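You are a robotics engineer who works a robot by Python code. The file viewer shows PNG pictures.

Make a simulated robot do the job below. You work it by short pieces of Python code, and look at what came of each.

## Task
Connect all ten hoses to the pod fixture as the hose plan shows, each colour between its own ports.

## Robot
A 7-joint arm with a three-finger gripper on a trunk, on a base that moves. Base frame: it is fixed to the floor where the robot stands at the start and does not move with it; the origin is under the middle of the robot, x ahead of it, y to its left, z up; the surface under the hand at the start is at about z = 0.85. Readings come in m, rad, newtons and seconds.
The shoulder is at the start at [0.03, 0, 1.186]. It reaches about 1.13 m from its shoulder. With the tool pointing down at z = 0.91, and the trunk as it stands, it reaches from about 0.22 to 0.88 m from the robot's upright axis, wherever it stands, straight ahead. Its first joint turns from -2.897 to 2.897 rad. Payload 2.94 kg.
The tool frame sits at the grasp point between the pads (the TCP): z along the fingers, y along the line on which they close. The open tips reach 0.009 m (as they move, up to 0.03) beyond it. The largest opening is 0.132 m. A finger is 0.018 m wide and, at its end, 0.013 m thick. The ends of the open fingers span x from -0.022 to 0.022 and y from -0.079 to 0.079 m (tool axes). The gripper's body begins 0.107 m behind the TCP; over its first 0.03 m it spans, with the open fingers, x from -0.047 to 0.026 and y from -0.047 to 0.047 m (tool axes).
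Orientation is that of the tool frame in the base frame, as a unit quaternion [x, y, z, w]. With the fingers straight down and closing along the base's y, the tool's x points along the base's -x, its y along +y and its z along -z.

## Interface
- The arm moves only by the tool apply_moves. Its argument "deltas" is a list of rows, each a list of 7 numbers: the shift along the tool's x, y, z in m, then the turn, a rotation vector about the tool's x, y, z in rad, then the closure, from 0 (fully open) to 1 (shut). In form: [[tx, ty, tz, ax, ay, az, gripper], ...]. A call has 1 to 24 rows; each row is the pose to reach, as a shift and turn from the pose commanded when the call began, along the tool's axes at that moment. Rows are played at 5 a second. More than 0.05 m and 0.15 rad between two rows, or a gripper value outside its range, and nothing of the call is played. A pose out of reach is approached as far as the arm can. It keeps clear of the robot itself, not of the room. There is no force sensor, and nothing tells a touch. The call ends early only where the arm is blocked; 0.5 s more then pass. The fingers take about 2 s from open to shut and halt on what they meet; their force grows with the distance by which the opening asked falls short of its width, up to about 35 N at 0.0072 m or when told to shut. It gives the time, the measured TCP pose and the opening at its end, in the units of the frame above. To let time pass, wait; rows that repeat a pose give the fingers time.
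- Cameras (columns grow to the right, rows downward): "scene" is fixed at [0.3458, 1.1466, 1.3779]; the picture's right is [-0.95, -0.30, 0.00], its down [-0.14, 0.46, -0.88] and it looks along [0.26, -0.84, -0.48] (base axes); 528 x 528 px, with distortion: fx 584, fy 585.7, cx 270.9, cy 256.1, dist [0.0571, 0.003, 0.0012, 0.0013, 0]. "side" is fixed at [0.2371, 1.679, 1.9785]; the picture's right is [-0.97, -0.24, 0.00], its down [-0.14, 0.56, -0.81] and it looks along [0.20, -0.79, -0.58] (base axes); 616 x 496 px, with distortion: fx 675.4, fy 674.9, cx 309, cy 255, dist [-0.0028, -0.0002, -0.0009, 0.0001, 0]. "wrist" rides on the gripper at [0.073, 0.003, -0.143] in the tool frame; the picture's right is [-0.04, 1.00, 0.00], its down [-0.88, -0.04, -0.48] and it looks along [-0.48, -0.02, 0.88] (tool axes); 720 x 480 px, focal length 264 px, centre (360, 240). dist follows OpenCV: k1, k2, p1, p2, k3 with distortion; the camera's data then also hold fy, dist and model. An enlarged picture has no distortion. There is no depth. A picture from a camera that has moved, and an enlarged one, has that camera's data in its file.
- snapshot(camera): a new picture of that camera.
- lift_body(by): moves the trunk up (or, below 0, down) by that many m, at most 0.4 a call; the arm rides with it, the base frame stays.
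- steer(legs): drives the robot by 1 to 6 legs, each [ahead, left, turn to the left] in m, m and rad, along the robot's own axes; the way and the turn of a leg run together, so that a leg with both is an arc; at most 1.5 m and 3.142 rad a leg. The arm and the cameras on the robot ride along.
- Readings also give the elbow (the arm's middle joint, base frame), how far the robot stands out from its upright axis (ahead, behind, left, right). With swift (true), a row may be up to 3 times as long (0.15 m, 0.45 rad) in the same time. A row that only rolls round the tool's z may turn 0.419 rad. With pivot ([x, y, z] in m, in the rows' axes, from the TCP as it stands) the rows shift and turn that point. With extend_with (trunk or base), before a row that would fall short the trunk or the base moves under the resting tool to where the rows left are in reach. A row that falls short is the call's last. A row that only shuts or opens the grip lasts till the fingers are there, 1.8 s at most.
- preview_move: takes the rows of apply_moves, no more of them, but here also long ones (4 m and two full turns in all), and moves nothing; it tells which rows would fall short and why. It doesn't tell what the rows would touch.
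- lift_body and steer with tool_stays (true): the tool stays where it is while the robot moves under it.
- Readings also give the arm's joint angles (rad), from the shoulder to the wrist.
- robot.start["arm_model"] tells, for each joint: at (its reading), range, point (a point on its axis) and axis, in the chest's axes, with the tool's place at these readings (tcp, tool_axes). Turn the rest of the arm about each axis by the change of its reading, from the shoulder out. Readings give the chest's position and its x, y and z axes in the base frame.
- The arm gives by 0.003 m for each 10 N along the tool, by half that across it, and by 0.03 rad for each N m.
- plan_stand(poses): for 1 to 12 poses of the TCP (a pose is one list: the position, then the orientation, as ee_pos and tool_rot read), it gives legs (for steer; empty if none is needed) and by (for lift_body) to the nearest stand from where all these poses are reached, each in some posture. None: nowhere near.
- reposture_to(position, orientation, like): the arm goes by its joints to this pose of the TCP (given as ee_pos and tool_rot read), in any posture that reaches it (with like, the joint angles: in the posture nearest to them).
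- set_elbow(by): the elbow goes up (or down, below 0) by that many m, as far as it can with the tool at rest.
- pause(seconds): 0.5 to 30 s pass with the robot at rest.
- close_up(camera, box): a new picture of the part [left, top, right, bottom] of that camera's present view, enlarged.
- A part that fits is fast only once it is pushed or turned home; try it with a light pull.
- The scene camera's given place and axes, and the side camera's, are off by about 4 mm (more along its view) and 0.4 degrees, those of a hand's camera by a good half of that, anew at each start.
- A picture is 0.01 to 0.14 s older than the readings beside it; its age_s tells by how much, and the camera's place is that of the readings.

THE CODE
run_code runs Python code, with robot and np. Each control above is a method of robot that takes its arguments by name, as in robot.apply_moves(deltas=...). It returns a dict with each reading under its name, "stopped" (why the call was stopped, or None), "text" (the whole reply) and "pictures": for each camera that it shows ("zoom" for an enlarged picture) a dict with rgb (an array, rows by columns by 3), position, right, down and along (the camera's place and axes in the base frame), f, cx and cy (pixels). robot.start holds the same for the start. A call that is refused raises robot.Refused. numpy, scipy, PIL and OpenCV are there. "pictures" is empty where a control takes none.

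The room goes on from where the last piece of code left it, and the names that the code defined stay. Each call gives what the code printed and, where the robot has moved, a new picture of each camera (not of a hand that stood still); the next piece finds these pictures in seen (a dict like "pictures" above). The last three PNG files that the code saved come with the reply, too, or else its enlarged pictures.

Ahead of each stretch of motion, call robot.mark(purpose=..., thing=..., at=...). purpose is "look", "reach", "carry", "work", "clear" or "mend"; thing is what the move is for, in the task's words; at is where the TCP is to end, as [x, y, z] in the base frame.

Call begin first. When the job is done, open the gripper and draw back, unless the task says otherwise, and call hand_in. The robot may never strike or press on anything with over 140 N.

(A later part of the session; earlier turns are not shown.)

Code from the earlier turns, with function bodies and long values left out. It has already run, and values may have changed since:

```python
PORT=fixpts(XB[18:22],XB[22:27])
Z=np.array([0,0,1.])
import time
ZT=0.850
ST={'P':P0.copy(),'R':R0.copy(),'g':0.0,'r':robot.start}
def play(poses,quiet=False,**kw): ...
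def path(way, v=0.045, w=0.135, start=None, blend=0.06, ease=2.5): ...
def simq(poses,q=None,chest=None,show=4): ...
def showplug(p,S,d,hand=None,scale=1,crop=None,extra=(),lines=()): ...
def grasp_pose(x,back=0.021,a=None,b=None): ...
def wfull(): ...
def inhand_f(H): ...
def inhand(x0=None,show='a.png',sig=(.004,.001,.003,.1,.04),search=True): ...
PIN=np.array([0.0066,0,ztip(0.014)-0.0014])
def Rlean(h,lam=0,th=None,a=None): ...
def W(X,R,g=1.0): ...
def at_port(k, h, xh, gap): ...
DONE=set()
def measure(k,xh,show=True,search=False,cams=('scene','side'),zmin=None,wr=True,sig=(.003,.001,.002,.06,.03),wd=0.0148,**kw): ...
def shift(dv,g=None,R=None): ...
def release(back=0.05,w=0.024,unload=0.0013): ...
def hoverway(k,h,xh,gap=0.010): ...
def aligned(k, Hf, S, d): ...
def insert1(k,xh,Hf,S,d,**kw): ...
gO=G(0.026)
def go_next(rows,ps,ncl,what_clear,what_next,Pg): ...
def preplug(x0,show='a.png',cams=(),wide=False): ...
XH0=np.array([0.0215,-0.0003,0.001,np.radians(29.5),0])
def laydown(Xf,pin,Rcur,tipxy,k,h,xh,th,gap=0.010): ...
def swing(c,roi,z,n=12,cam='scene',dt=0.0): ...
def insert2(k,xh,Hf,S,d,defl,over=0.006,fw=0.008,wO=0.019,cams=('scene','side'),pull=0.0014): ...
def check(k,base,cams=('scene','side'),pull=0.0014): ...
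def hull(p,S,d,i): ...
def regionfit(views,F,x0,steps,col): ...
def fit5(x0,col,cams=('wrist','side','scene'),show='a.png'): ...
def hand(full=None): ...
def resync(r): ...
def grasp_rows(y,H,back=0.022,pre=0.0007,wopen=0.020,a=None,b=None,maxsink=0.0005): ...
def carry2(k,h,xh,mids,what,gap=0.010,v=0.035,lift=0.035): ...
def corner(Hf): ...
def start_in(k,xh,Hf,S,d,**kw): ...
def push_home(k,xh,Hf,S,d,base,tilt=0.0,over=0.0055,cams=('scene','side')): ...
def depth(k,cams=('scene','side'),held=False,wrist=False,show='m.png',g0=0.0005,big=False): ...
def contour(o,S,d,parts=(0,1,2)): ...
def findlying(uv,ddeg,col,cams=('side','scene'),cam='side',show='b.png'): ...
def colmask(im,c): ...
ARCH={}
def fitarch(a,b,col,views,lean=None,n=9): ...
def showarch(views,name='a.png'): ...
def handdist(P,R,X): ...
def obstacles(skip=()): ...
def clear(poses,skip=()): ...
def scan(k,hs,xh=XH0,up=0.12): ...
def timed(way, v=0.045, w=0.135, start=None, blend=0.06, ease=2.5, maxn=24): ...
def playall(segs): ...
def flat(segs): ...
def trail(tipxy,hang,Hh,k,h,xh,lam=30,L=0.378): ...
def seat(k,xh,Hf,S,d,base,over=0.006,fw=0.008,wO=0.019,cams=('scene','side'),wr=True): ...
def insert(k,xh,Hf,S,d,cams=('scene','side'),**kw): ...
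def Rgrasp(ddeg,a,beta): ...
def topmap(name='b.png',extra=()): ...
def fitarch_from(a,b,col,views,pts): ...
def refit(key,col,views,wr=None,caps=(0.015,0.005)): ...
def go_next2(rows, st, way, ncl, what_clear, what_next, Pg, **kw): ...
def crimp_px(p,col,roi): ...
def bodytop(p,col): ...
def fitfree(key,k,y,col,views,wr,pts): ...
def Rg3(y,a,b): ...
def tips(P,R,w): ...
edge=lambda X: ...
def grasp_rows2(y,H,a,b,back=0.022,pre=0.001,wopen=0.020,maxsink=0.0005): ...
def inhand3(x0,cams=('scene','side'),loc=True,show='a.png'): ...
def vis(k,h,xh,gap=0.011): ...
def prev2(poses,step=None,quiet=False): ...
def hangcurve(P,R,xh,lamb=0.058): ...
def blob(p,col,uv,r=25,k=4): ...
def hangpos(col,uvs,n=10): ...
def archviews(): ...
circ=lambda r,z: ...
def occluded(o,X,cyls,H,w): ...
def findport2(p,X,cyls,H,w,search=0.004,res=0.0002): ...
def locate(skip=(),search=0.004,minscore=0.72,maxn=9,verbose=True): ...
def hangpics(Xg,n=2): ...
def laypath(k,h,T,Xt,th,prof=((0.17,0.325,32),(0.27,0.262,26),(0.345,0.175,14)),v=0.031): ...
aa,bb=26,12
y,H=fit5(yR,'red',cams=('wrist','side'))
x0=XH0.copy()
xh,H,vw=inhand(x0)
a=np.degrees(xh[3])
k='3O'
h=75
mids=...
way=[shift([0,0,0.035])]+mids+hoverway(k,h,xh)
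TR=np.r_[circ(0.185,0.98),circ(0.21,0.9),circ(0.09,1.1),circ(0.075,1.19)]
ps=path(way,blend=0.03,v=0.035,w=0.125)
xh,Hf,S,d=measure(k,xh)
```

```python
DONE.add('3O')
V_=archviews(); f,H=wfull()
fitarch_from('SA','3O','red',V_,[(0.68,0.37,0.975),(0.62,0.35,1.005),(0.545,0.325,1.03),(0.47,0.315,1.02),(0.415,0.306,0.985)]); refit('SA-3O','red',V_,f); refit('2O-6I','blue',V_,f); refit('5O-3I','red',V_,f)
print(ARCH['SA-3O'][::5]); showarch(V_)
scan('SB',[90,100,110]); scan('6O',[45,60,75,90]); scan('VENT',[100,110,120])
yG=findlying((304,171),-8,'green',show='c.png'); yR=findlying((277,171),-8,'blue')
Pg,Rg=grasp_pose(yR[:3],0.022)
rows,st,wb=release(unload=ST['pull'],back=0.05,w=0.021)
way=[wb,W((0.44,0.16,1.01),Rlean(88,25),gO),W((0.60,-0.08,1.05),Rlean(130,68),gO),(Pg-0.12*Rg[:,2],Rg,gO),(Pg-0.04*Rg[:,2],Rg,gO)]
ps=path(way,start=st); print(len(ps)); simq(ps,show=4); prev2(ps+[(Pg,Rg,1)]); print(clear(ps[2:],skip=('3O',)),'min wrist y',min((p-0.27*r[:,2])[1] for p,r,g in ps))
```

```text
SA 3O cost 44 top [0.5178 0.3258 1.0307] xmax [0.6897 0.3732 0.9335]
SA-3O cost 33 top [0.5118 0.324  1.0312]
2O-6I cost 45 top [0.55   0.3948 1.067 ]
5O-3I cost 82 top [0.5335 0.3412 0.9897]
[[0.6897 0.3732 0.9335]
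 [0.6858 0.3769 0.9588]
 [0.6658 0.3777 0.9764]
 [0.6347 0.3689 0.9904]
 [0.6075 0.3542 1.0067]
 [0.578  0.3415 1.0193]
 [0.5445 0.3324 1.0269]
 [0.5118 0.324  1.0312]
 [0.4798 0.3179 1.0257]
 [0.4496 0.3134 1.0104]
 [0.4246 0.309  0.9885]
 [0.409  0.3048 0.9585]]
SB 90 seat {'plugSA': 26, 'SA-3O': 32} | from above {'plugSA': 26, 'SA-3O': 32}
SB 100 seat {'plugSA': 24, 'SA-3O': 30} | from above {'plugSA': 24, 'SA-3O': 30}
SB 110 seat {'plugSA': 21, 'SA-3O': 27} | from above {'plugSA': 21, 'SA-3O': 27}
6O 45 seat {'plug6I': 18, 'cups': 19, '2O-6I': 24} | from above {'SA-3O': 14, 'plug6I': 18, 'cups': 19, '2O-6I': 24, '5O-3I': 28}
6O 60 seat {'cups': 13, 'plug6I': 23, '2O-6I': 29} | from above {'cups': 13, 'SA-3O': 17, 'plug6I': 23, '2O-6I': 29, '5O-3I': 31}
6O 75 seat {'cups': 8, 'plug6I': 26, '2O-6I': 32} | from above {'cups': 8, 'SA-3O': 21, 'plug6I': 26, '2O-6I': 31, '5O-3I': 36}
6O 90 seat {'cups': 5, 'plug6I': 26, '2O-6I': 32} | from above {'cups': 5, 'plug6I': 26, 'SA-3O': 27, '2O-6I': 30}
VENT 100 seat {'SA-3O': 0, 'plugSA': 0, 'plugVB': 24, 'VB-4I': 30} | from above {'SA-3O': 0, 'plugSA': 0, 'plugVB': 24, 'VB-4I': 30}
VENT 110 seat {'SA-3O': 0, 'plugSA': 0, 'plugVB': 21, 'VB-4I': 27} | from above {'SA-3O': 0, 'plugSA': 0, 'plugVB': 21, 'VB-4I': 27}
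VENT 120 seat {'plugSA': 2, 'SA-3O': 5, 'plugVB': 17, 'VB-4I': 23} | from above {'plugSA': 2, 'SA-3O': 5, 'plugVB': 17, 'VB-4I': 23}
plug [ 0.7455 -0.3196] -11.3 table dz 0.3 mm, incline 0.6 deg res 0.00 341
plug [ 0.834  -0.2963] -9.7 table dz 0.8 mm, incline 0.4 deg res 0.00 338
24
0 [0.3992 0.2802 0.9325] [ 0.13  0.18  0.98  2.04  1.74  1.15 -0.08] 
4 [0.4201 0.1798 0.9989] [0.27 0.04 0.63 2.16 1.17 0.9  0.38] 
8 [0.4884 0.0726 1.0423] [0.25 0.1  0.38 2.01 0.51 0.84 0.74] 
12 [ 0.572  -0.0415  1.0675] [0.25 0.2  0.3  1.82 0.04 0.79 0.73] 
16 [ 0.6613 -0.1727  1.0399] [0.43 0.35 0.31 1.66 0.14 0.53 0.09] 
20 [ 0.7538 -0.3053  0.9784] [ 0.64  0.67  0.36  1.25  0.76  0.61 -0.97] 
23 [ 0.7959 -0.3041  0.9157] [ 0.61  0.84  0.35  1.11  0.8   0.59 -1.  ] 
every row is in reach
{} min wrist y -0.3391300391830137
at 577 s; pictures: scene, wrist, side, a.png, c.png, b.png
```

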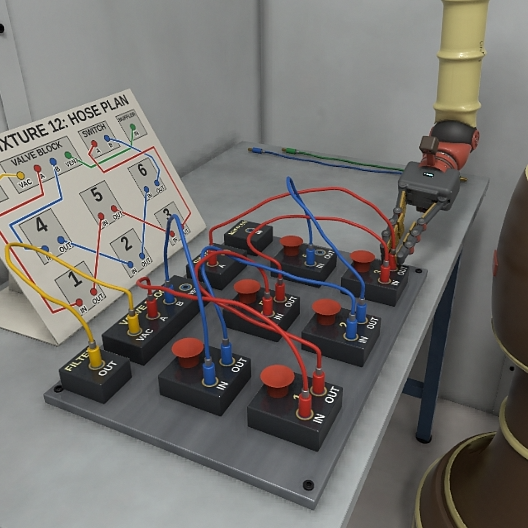

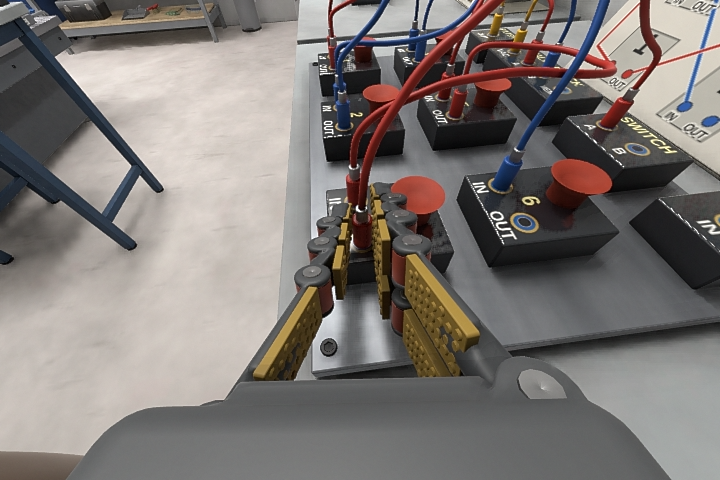

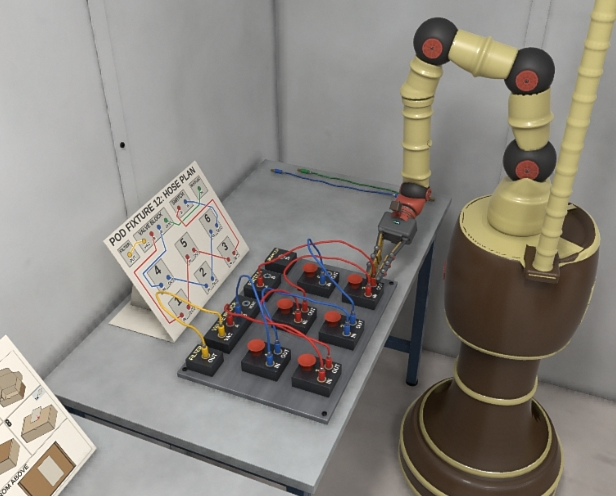

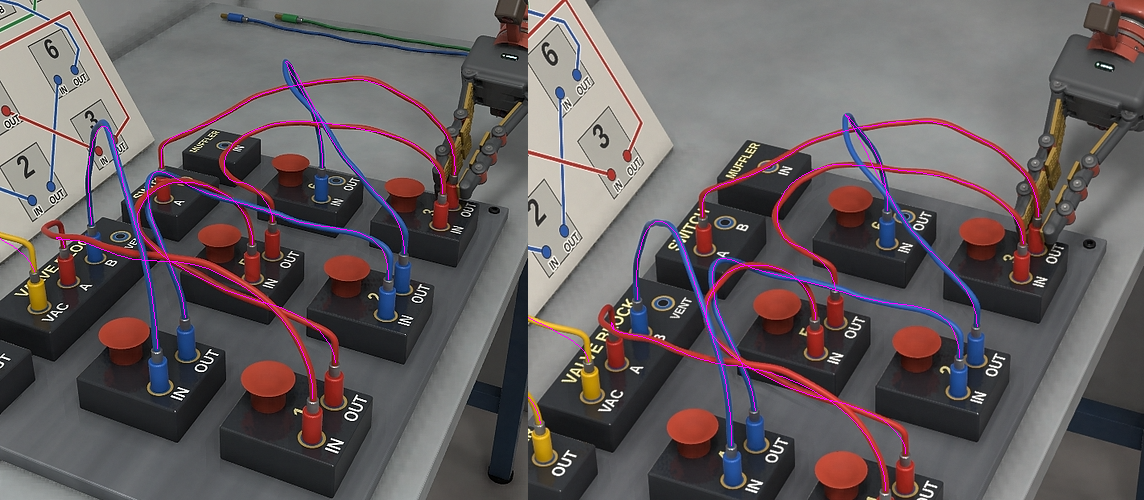

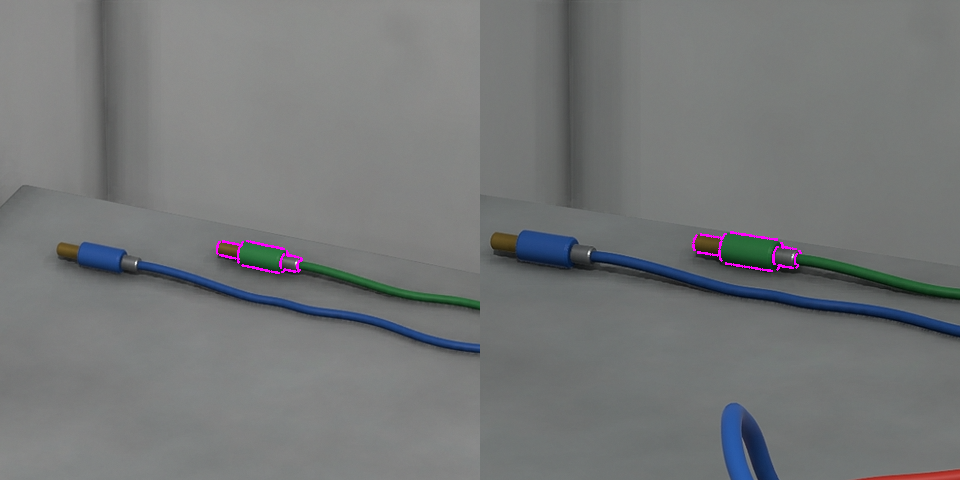

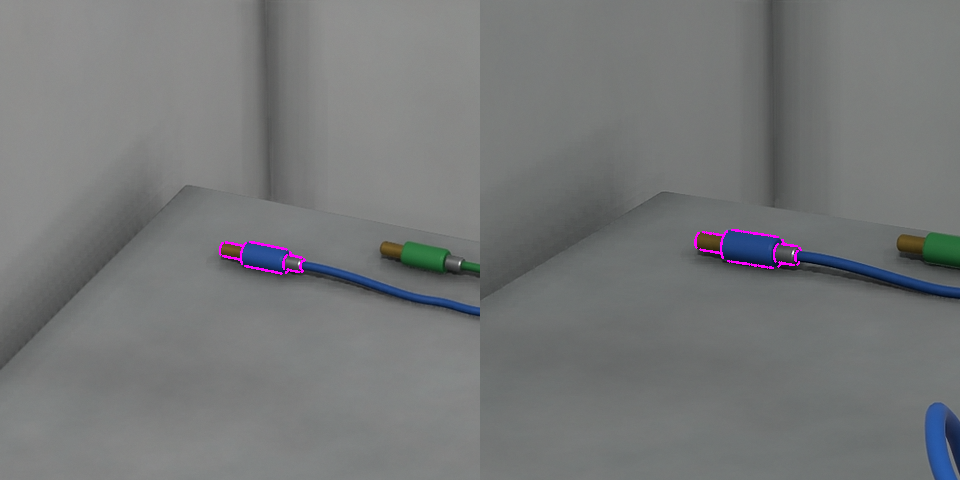

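```python
go_next2(rows,st,way,1,'red hose at pod 3 OUT','blue hose',Pg,w=0.125,v=0.045)
y,H=fit5(yR,'blue',cams=('wrist','side'))
```

```text
t 579.1 pos [0.3894 0.2415 0.9541] err mm [ 0.  -2.4  0.8] rot mrad [ 4.7  1.9 -0.1] w 0.0212 q [0.272, 0.129, 0.939, 2.107, 1.581, 1.14, -0.045] stopped None
t 585.1 pos [ 0.7962 -0.3056  0.916 ] err mm [ 0.3 -1.5  0.3] rot mrad [4.9 0.6 2.4] w 0.0253 q [0.613, 0.785, 0.417, 1.091, 0.805, 0.588, -1.005] stopped None
plug [ 0.8352 -0.3001] -9.1 table dz -0.4 mm, incline -0.5 deg res 0.07 159
at 585 s; pictures: scene, wrist, side, a.png
```

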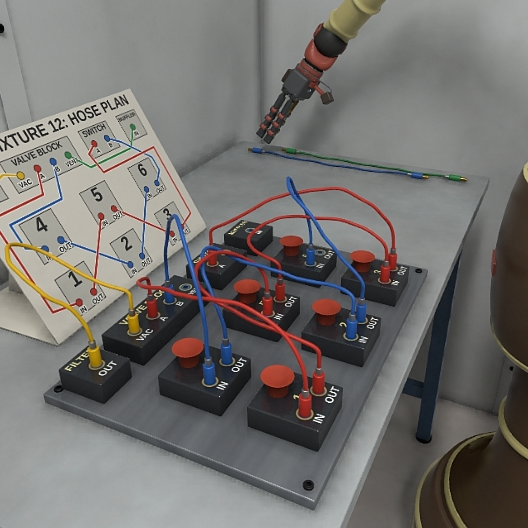

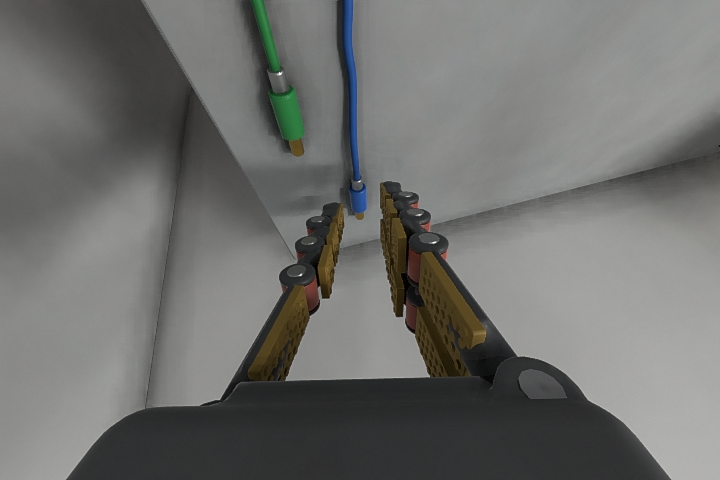

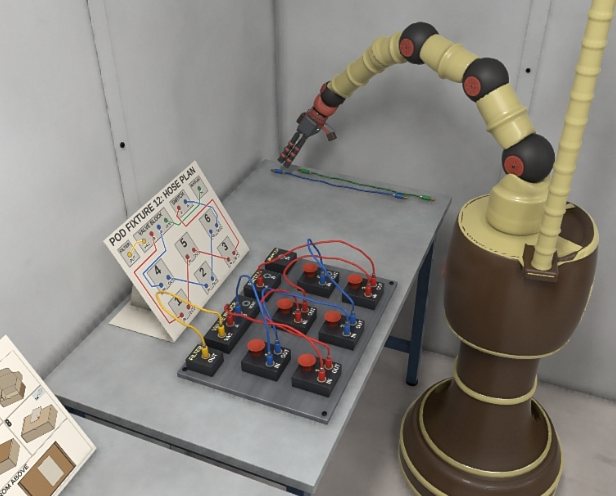

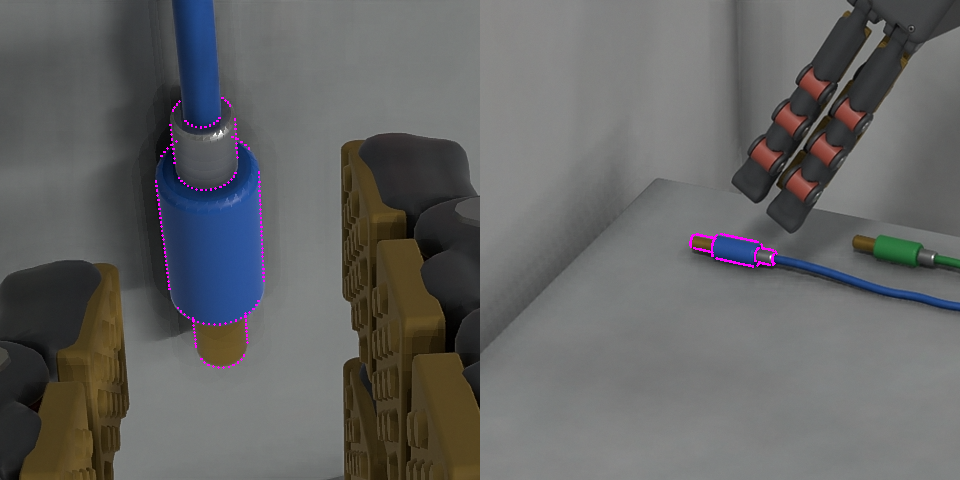

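```python
fit5.ztab=min(fit5.ztab,ZT+0.0004)
play(grasp_rows(y,H,back=0.0225,pre=0.0015)); xh,H,vw=inhand(XH0)
showplug(vw,*inhand_f(H)(xh),hand=(H[0],H[1],0.0148,0.026)).crop((120,0,600,480)).save('a.png')
a=np.degrees(xh[3]); k='SB'; h=100
way1=[(ST['P']-0.05*ST['R'][:,2]+[0,0.008,0],ST['R'],1),W((0.70,-0.24,1.07),Rlean(160,76,172,a=a)),W((0.56,-0.17,1.21),Rlean(130,55,182,a=a))]
ps1=path(way1,v=0.04,w=0.12,ease=3.5)
way2=[W((0.565,-0.10,1.25),Rlean(112,42,205,a=a)),W((0.595,0.015,1.24),Rlean(100,34,240,a=a))]
ps2=path(way2,v=0.03,w=0.085,ease=6,start=ps1[-1]); print(len(ps1),len(ps2)); simq(ps1+ps2,show=4); prev2(ps1+ps2); print('min wrist y',min((p-0.27*r[:,2])[1] for p,r,g in ps1+ps2))
```

```text
room -1.0 sink -1.0 up 1.4
t 586.9 pos [ 0.8215 -0.3041  0.8832] err mm [ 2.2 -1.2  3.9] rot mrad [ 2.4 -4.  -0.7] w 0.0133 q [0.593, 0.894, 0.394, 0.998, 0.799, 0.59, -0.991] stopped None
in hand mm [20.28 -0.35  1.16] deg [29.9  0. ] res 0.061 123 sd [0.8 0.  0.6 6.  2.1]
17 19
0 [ 0.8165 -0.3027  0.8838] [ 0.59  0.89  0.4   1.    0.79  0.58 -0.99] 
4 [ 0.7601 -0.2815  0.9822] [ 0.6   0.65  0.38  1.22  0.62  0.66 -0.83] 
8 [ 0.6908 -0.2423  1.1021] [ 0.59  0.46  0.29  1.34  0.39  0.94 -0.57] 
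12 [ 0.6102 -0.2091  1.1821] [ 0.69  0.45  0.22  1.32  0.51  1.43 -0.46] 
16 [ 0.5639 -0.1901  1.2271] [ 0.76  0.44  0.2   1.34  0.59  1.66 -0.38] 
20 [ 0.5652 -0.1777  1.2324] [ 0.75  0.47  0.19  1.32  0.63  1.74 -0.31] 
24 [ 0.5688 -0.1433  1.2469] [ 0.73  0.55  0.18  1.3   0.76  1.91 -0.12] 
28 [ 0.5805 -0.086   1.2477] [0.67 0.58 0.2  1.36 0.91 1.99 0.11] 
32 [ 0.5956 -0.025   1.2373] [0.59 0.6  0.23 1.44 1.05 2.   0.31] 
35 [ 0.5991 -0.0109  1.2349] [0.57 0.6  0.24 1.45 1.08 2.   0.35] 
every row is in reach
min wrist y -0.383473173544845
at 587 s; pictures: scene, wrist, side, a.png
```

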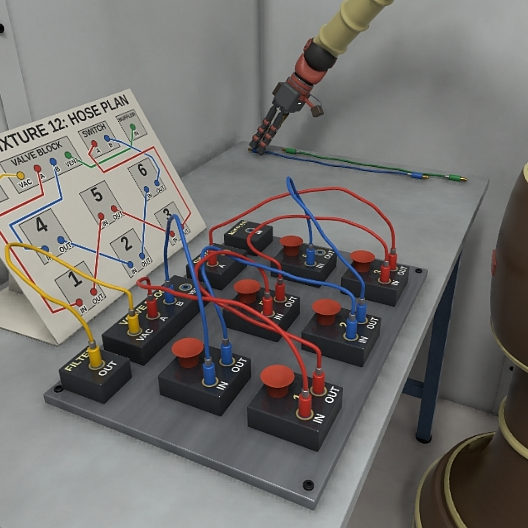

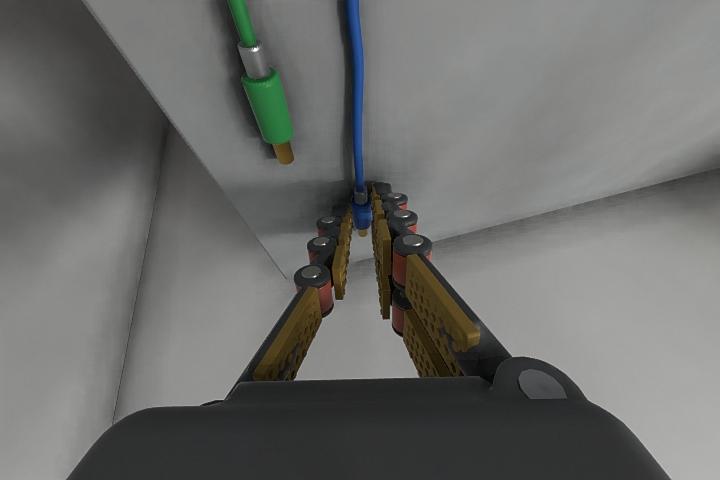

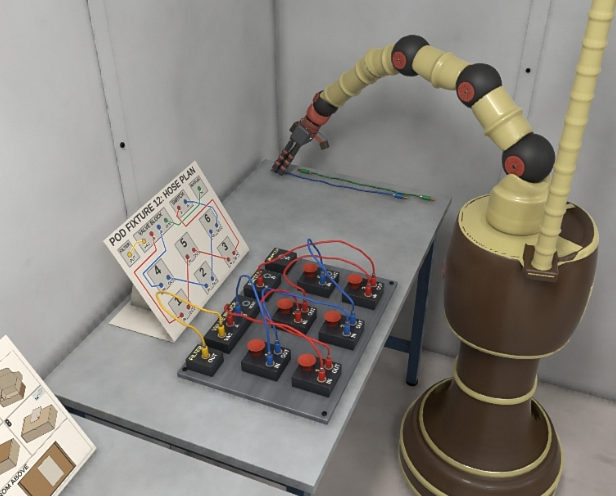

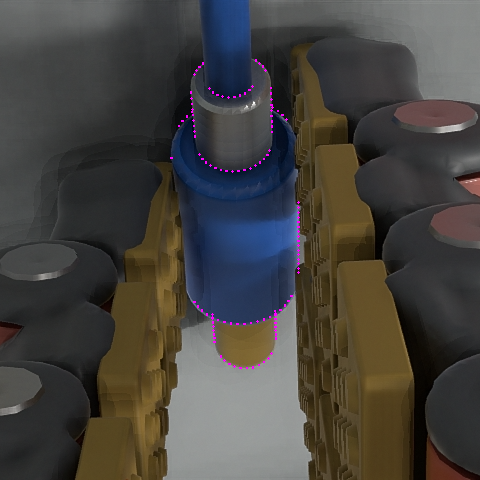

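```python
way2=[W((0.565,-0.085,1.245),Rlean(110,40,205,a=a)),W((0.595,0.03,1.235),Rlean(95,31,238,a=a))]
ps2=path(way2,v=0.03,w=0.09,ease=6,start=ps1[-1]); simq(ps1+ps2,show=9); assert 'every row' in prev2(ps1+ps2)
robot.mark(purpose='carry',thing='blue hose to SWITCH B',at=[float(v) for v in at_port(k,h,xh,0.01)[0]])
play(ps1); play(ps2); time.sleep(2.5); Xg=np.array([0.52,0.01,0.89]); zs,zd=hangpics(Xg)
```

```text
0 [ 0.8165 -0.3027  0.8838] [ 0.59  0.89  0.4   1.    0.79  0.58 -0.99] 
9 [ 0.6708 -0.2339  1.123 ] [ 0.61  0.45  0.27  1.33  0.41  1.07 -0.54] 
18 [ 0.5642 -0.1864  1.2281] [ 0.75  0.45  0.19  1.34  0.6   1.68 -0.36] 
27 [ 0.5744 -0.0928  1.246 ] [0.69 0.55 0.21 1.38 0.89 1.95 0.07] 
35 [0.5968 0.0037 1.2306] [0.57 0.54 0.26 1.53 1.11 1.91 0.39] 
every row is in reach
t 590.6 pos [ 0.5643 -0.191   1.2281] err mm [ 0.4 -0.9  1. ] rot mrad [6.5 0.5 3.2] w 0.0133 q [0.759, 0.433, 0.213, 1.321, 0.59, 1.676, -0.375] stopped None
t 594.9 pos [0.5973 0.0011 1.232 ] err mm [ 0.5 -2.6  1.4] rot mrad [2.2 0.4 5.3] w 0.0133 q [0.576, 0.522, 0.286, 1.518, 1.108, 1.922, 0.393] stopped None
at 598 s; pictures: scene, wrist, side, a.png
```

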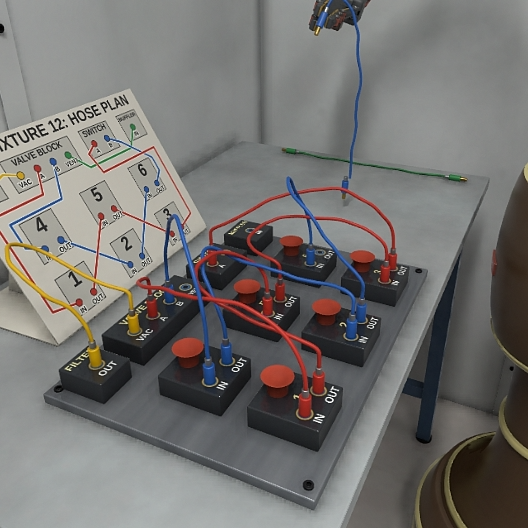

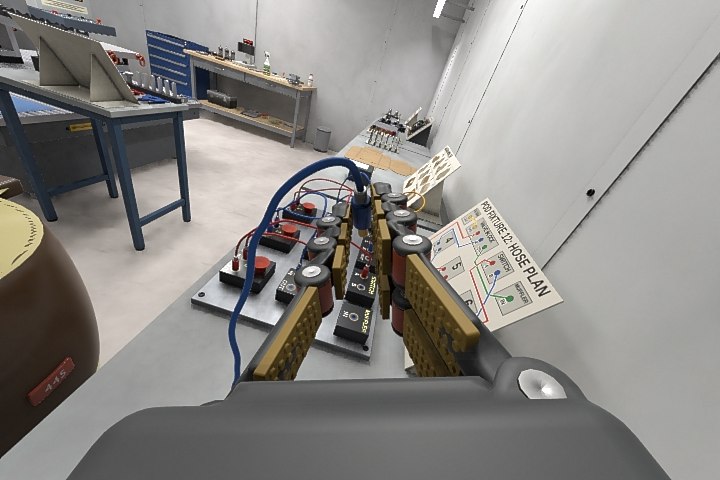

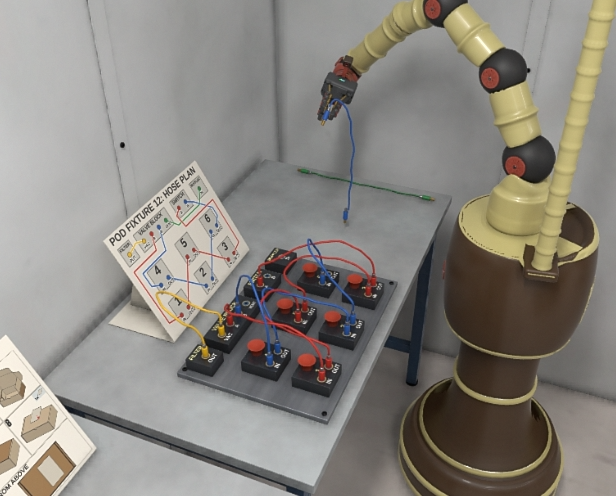

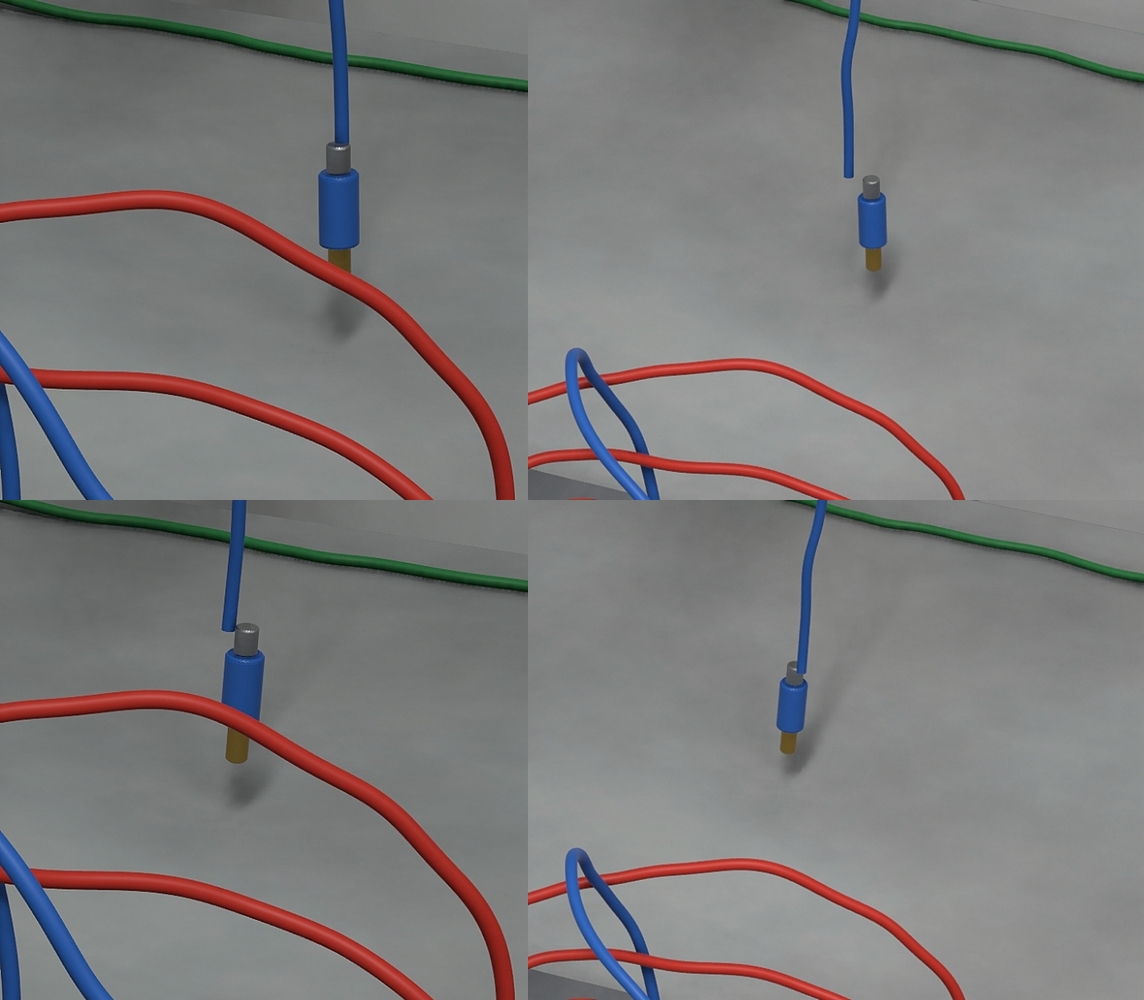

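```python
pinch=ST['P']+ST['R']@PIN; Xt=pinch+np.array([-0.068,-0.04,-0.362]); print(Xt,np.linalg.norm((Xt-PORT[k])[:2]))
ps=laypath(k,h,Xt,Xt,245)
```

```text
[ 0.527 -0.01   0.873] 0.3757672410824432
[0.6    0.0409 1.202 ]
[0.5977 0.1446 1.175 ]
[0.6393 0.2355 1.112 ]
[0.6706 0.3037 1.025 ]
[0.6854 0.3298 0.9711]
[0.6854 0.3298 0.9411]
18
0 [0.5977 0.0056 1.225 ] [0.57 0.53 0.29 1.52 1.11 1.9  0.38] 
4 [0.6019 0.0886 1.1779] [0.43 0.55 0.35 1.56 1.15 1.83 0.3 ] 
8 [0.6327 0.1858 1.1249] [0.26 0.61 0.36 1.54 1.22 1.68 0.32] 
12 [0.6678 0.2627 1.0446] [0.11 0.71 0.35 1.46 1.23 1.47 0.43] 
16 [0.6899 0.3045 0.9541] [0.   0.83 0.32 1.35 1.11 1.26 0.67] 
17 [0.6899 0.3045 0.9483] [0.   0.84 0.32 1.35 1.11 1.25 0.66] 
every row is in reach
{'SA-3O': 33, 'plugSA': 33} board 0.096
at 602 s; pictures: scene, wrist, side
```

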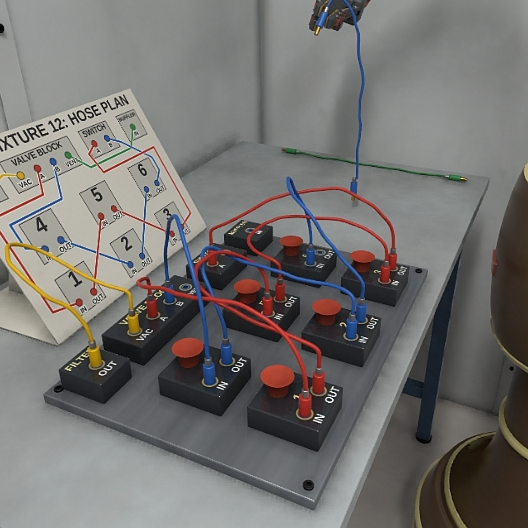

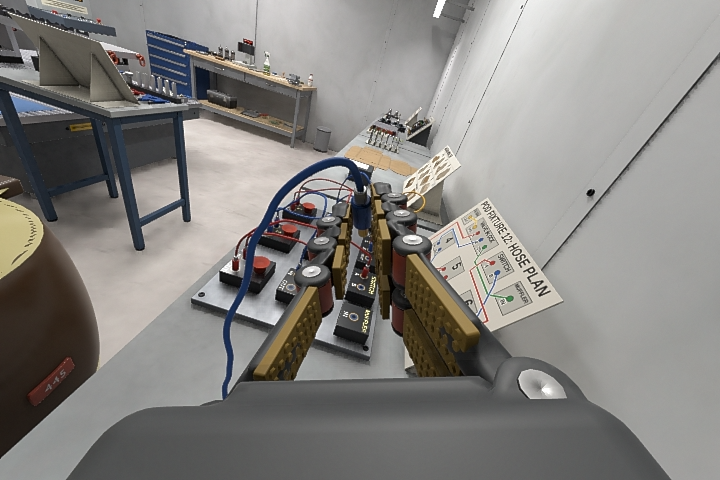

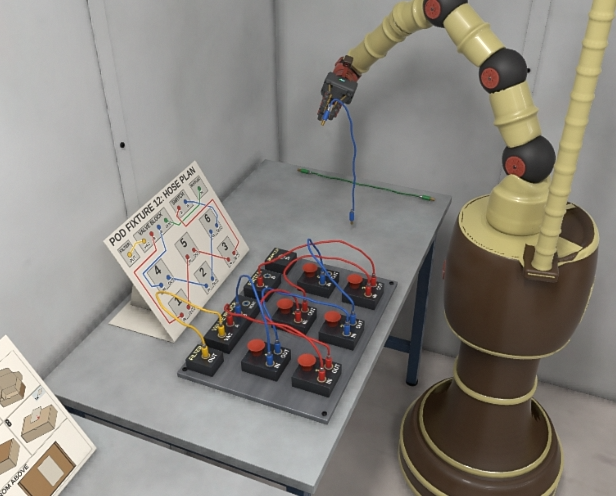

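```python
play(ps); xh,Hf,S,d=measure(k,xh)
```

```text
t 608.9 pos [0.6924 0.301  0.9497] err mm [ 2.5 -3.5  1.4] rot mrad [-0.4  1.1 -4.9] w 0.0133 q [0.01, 0.817, 0.339, 1.347, 1.114, 1.26, 0.66] stopped None
SB [-0.3 -1. ] 0.82 0.4; M [-0.6 -0.8] 0.94 1.0; SA [0. 0.] 0.0 0.2; VENT [ 0.1 -1.3] 0.97 1.0; 6O [ 0.2 -0.3] 0.96 1.0; 6I [ 0.3 -0.5] 0.61 0.5; VB [ 0.2 -1.6] 0.91 0.5; 5O [ 0.5 -1. ] 0.54 0.5; 5I [ 1.  -1.3] 0.44 0.6; VA [0. 0.] 0.0 0.2; VAC [0. 0.] 0.0 0.2; 3I [ 0.9 -0.4] 0.34 0.6; 3O [ 1.1 -0.2] 0.48 0.6; 2O [ 1.4 -0.9] 0.91 0.6; 4O [ 0.8 -1.4] 0.85 0.6; 
corr mm [0.5 0.8 0.6] mrad [-0.5  1.2  3.6] rms 0.39 7
in hand [20.6 -0.3  1.1] [29.6  0.4] res 0.01 421 | tip-port mm [ 2.13 -2.77 11.25] tilt deg [ 0.3 -0.3]
at 609 s; pictures: scene, wrist, side, m.png
```

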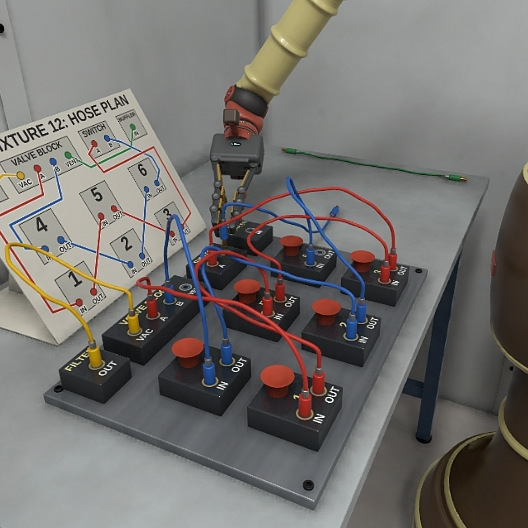

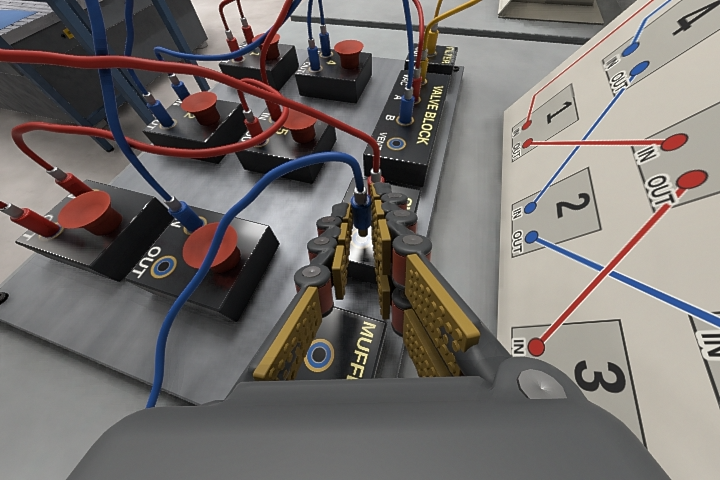

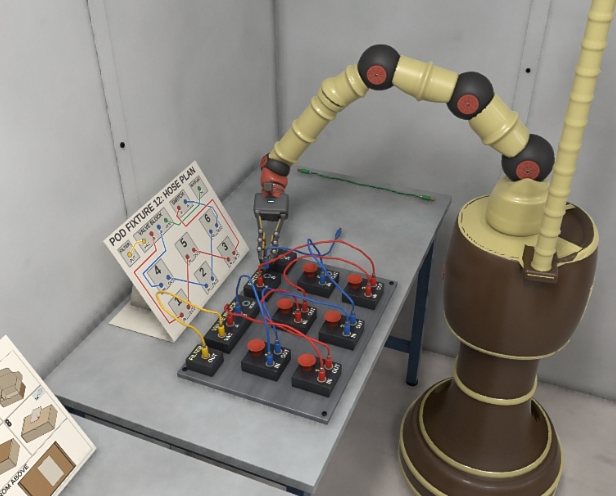

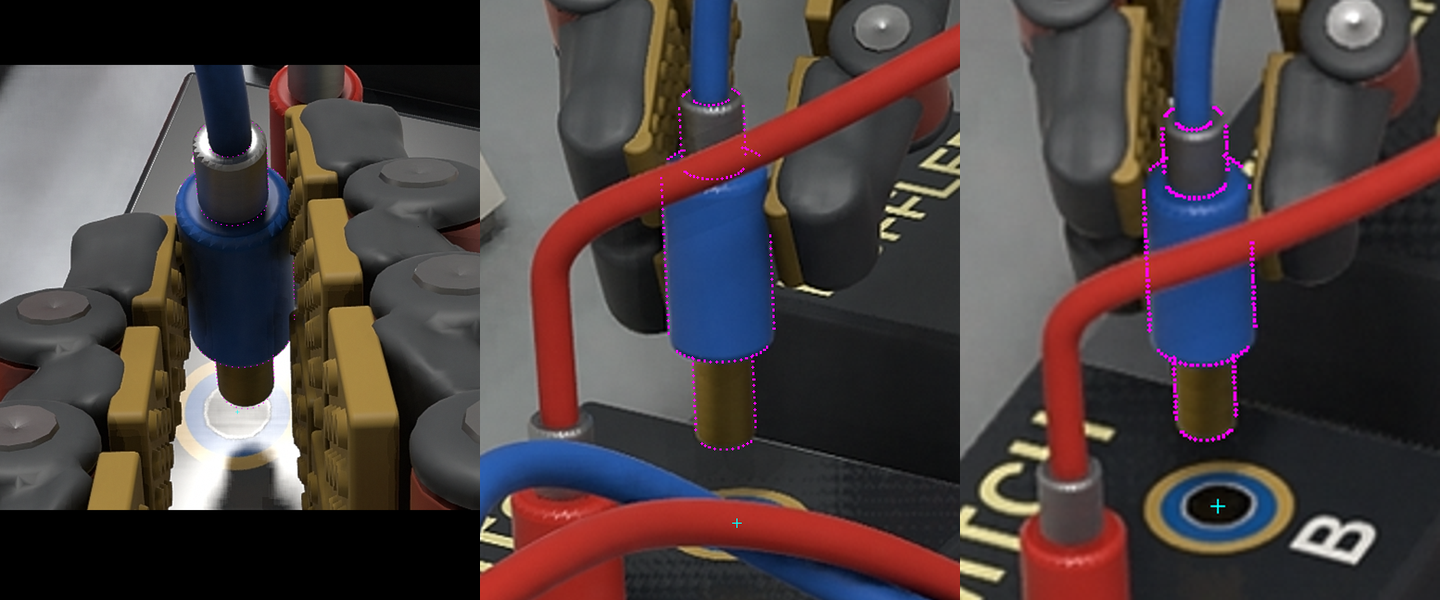

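```python
insert('SB',xh,Hf,S,d,fw=0.009)
```

```text
t 610.3 pos [0.6895 0.3051 0.9335] err mm [ 1.6 -2.   2.1] rot mrad [ 5.6 -3.2 -3.1] w 0.0133 q [0.01, 0.843, 0.347, 1.335, 1.127, 1.257, 0.635] stopped None
corr mm [ 0.8 -0.3  0.5] mrad [-0.5  0.6  1.6] rms 0.28 7
in hand [20.5 -0.3  1. ] [29.7  0.5] res 0.01 356 | tip-port mm [ 0.05 -0.28 -4.12] tilt deg [0.3 0.4]
corner minus shoulder mm -5.6
corr mm [ 1.5  0.2 -0. ] mrad [-2.4  1.9  1.8] rms 0.37 7
in hand [20.6 -0.3  1.1] [29.4  0.6] res 0.01 330 | tip-port mm [ 0.19 -0.33 -8.1 ] tilt deg [0.4 0.1]
stage 1: arm gives 1.8 mm, corner 1.2 mm
t 614.3 pos [0.6882 0.3139 0.9329] err mm [ 1.9 -2.   8.7] rot mrad [12.3  0.6 -2.9] w 0.0133 q [-0.003, 0.853, 0.349, 1.325, 1.138, 1.257, 0.641] stopped None
corr mm [ 1.3 -0.5 -0.3] mrad [-1.1  1.3  2.5] rms 0.3 7
SB shoulder gap mm 0.37 at [ 0.  -0.2] tilt [-1.  1.] res 0.01 196
pressed: arm gives 5.9 mm, finger corner 2.8 mm
t 615.7 pos [0.6875 0.3127 0.9334] err mm [ 1.2 -3.2  1.7] rot mrad [-4.3 -6.5 -4.6] w 0.0133 q [-0.005, 0.829, 0.354, 1.347, 1.134, 1.237, 0.637] stopped None
corr mm [ 1.3  1.3 -0.2] mrad [-0.7  1.5  2.6] rms 0.33 7
SB shoulder gap mm 1.20 at [-0.1  0. ] tilt [-0.5 -0.6] res 0.01 198
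pulled: arm gives -0.2 mm, hand rose 1.8 mm
at 616 s; pictures: scene, wrist, side, m.png
```

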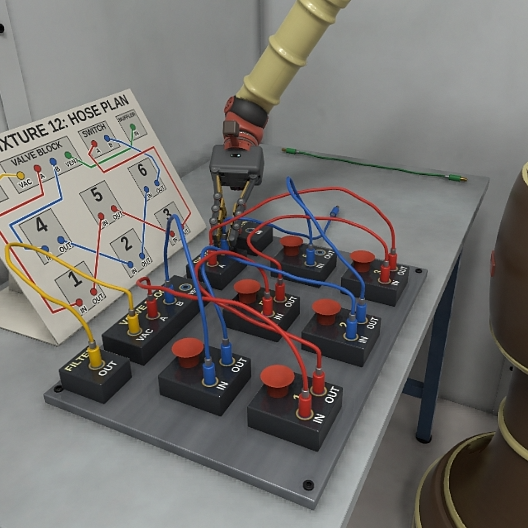

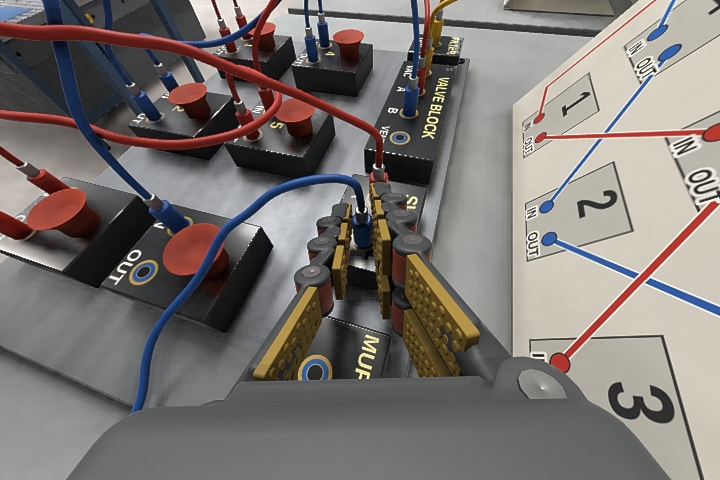

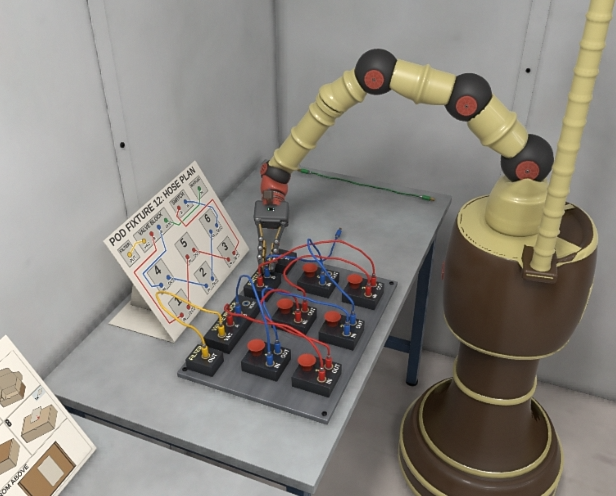

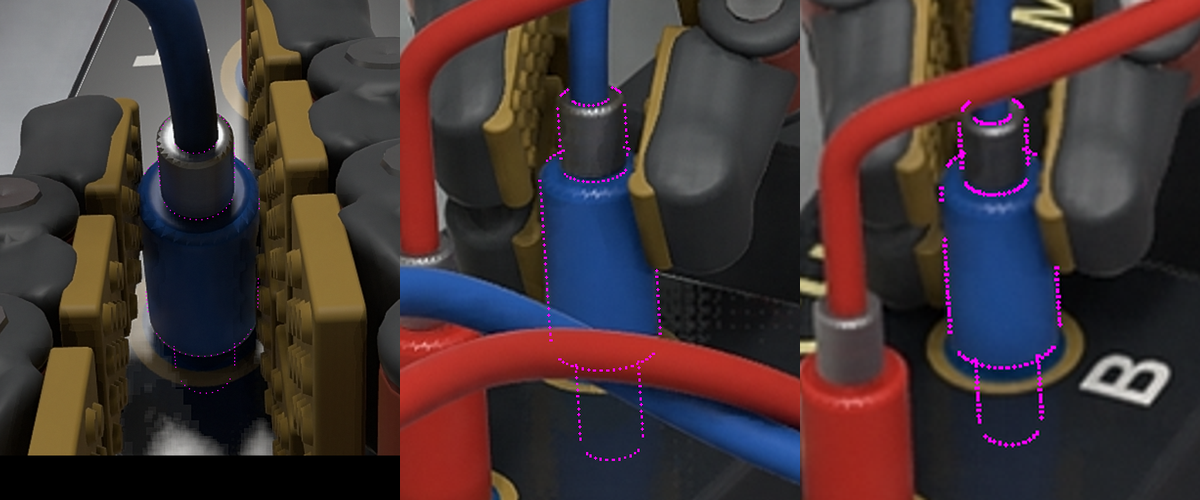

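```python
def xh_from(Hf,S,d):
    st_=Hf[1].T@(S-Hf[0])-PIN; dt=Hf[1].T@d; a3=np.arctan2(dt[2],-dt[0]); n=np.array([np.sin(a3),0,np.cos(a3)]); x0=(st_[0]*dt[0]+st_[2]*dt[2])/(dt[0]**2+dt[2]**2)
    return np.array([x0,st_[1]-x0*dt[1],st_@n,a3,np.arcsin(dt[1])])
xh=xh_from(depth.Hf,*depth.Sd); print(xh)
robot.mark(purpose='mend',thing='lift the blue plug clear of SWITCH B',at=[float(v) for v in ST['P']+Z*0.021])
play([shift(Z*z) for z in(0.003,0.009,0.016,0.021)])
xh,Hf,S,d=measure(k,xh)
```

```text
[ 0.0292 -0.0002 -0.0079  0.5131 -0.0084]
t 617.5 pos [0.6866 0.314  0.9552] err mm [ 0.3 -1.9  2.5] rot mrad [ 3.5 -1.4 -3.7] w 0.0133 q [-0.005, 0.803, 0.346, 1.358, 1.129, 1.257, 0.663] stopped None
SB [-1.2 -0.1] 0.83 0.4; SA [0. 0.] 0.0 0.1; VENT [-0.9  0.2] 0.96 1.0; 6O [-1.3  0.3] 0.95 1.0; 6I [-1.2  0.2] 0.63 0.5; VB [-0.8  0.1] 0.9 0.5; 5O [-1.4  0.9] 0.44 0.5; 5I [-1.1  0.5] 0.47 0.5; VA [0. 0.] 0.0 0.2; VAC [0. 0.] 0.0 0.2; 3I [-0.8  0.5] 0.4 0.6; 3O [-0.8  0.5] 0.42 0.6; 2O [-0.8  0.5] 0.9 0.6; 4O [-0.8  0.9] 0.86 0.6; 2I [ 0.8 -3.6] 0.36 0.6; 
corr mm [ 1.3  0.1 -0.1] mrad [-0.8  0.7  2.6] rms 0.28 6
in hand [28.8 -0.3 -8.2] [29.6 -0.3] res 0.02 407 | tip-port mm [-1.25  0.16  8.34] tilt deg [-0.6  0. ]
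at 617 s; pictures: scene, wrist, side, m.png
```

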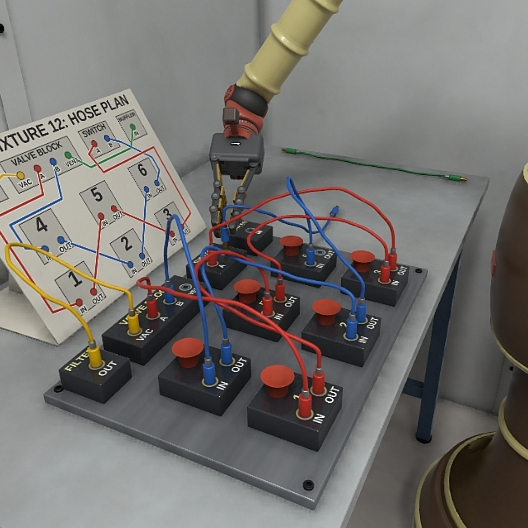

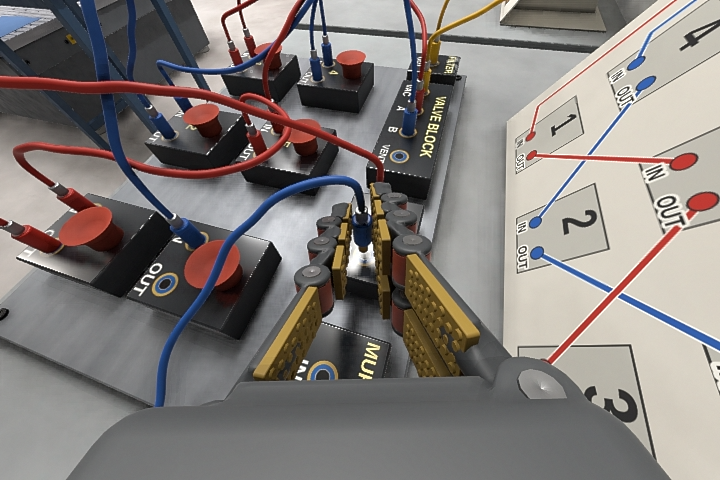

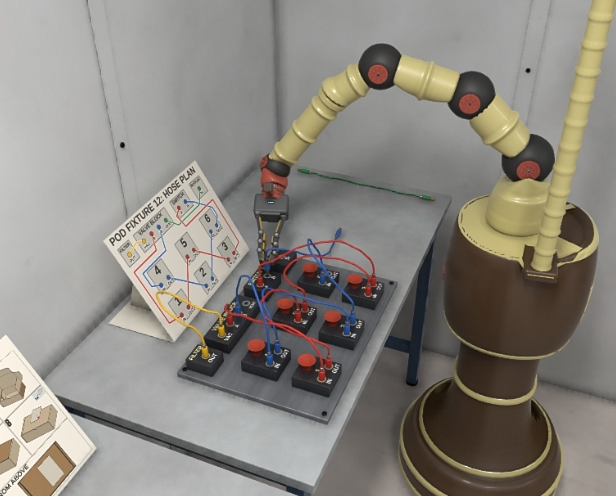

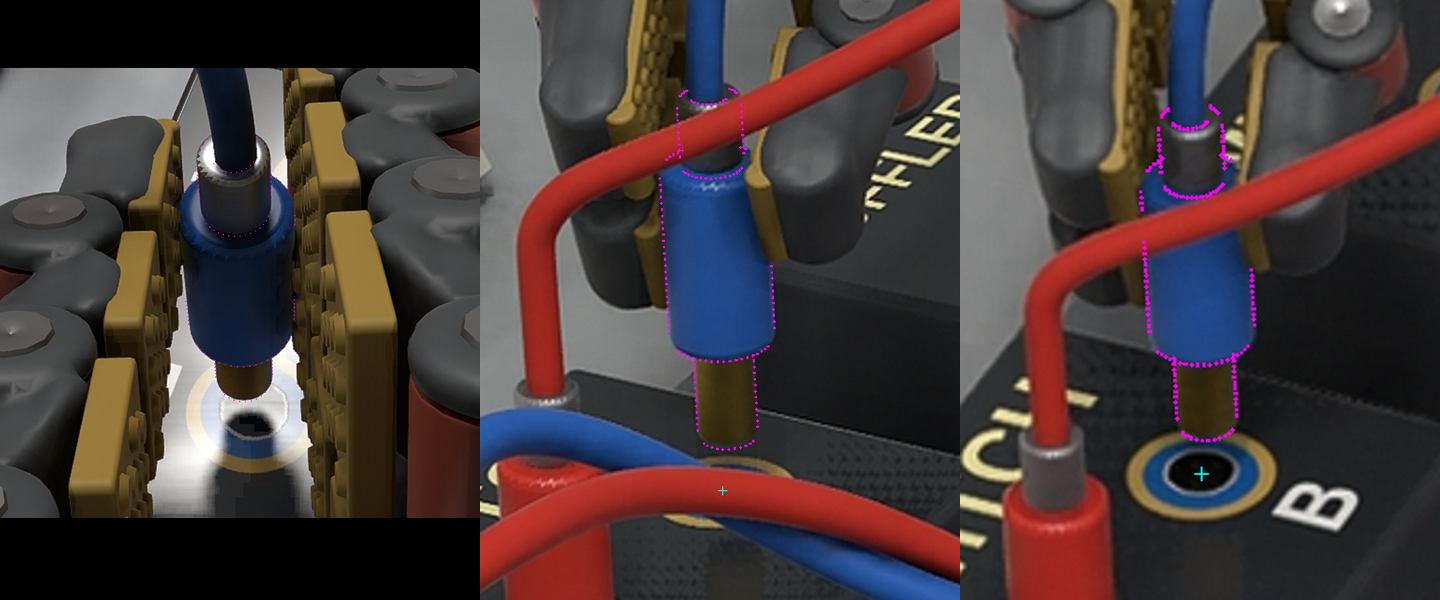

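```python
xh,Hf,S,d,base=start_in(k,xh,Hf,S,d,show=False)
df=Hf[0][2]-ST['P'][2]-base; go=S[2]-0.897-0.0002-df+0.007
play([shift(-Z*go*t) for t in(0.25,0.5,0.75,1)]); check(k,base,pull=0.0016)
```

```text
t 618.7 pos [0.6888 0.3135 0.9421] err mm [ 1.9 -2.3  3.2] rot mrad [ 6.   5.3 -0.7] w 0.0133 q [-0.005, 0.826, 0.351, 1.34, 1.134, 1.253, 0.644] stopped None
corr mm [1.  0.6 0.1] mrad [-0.7 -0.   2.1] rms 0.26 7
in hand [28.7 -0.2 -8.3] [29.5 -0.3] res 0.00 336 | tip-port mm [ 0.17 -0.36 -4.23] tilt deg [-0.2  0.1]
corner minus shoulder mm 2.8
t 619.8 pos [0.6885 0.3133 0.9314] err mm [ 1.6 -2.5  8.8] rot mrad [15.5  5.5  0.5] w 0.0133 q [-0.003, 0.855, 0.353, 1.319, 1.14, 1.257, 0.635] stopped None
corr mm [ 0.7 -0.1  0.2] mrad [-2.1  1.1  2.6] rms 0.3 7
SB shoulder gap mm -0.08 at [-0.  -0.1] tilt [-1.   0.6] res 0.00 201
pressed: arm gives 6.7 mm, finger corner 2.8 mm
t 620.7 pos [0.6882 0.3147 0.9316] err mm [ 1.3 -1.1  0.7] rot mrad [-2.   2.7 -0.2] w 0.0133 q [-0.007, 0.855, 0.318, 1.36, 1.134, 1.239, 0.632] stopped None
corr mm [ 0.8 -0.   0.9] mrad [-0.5  1.6  2.2] rms 0.29 7
SB shoulder gap mm -0.02 at [-0.  0.] tilt [-0.8 -0.5] res 0.01 202
pulled: arm gives 1.3 mm, hand rose 0.3 mm
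at 621 s; pictures: scene, wrist, side, m.png
```

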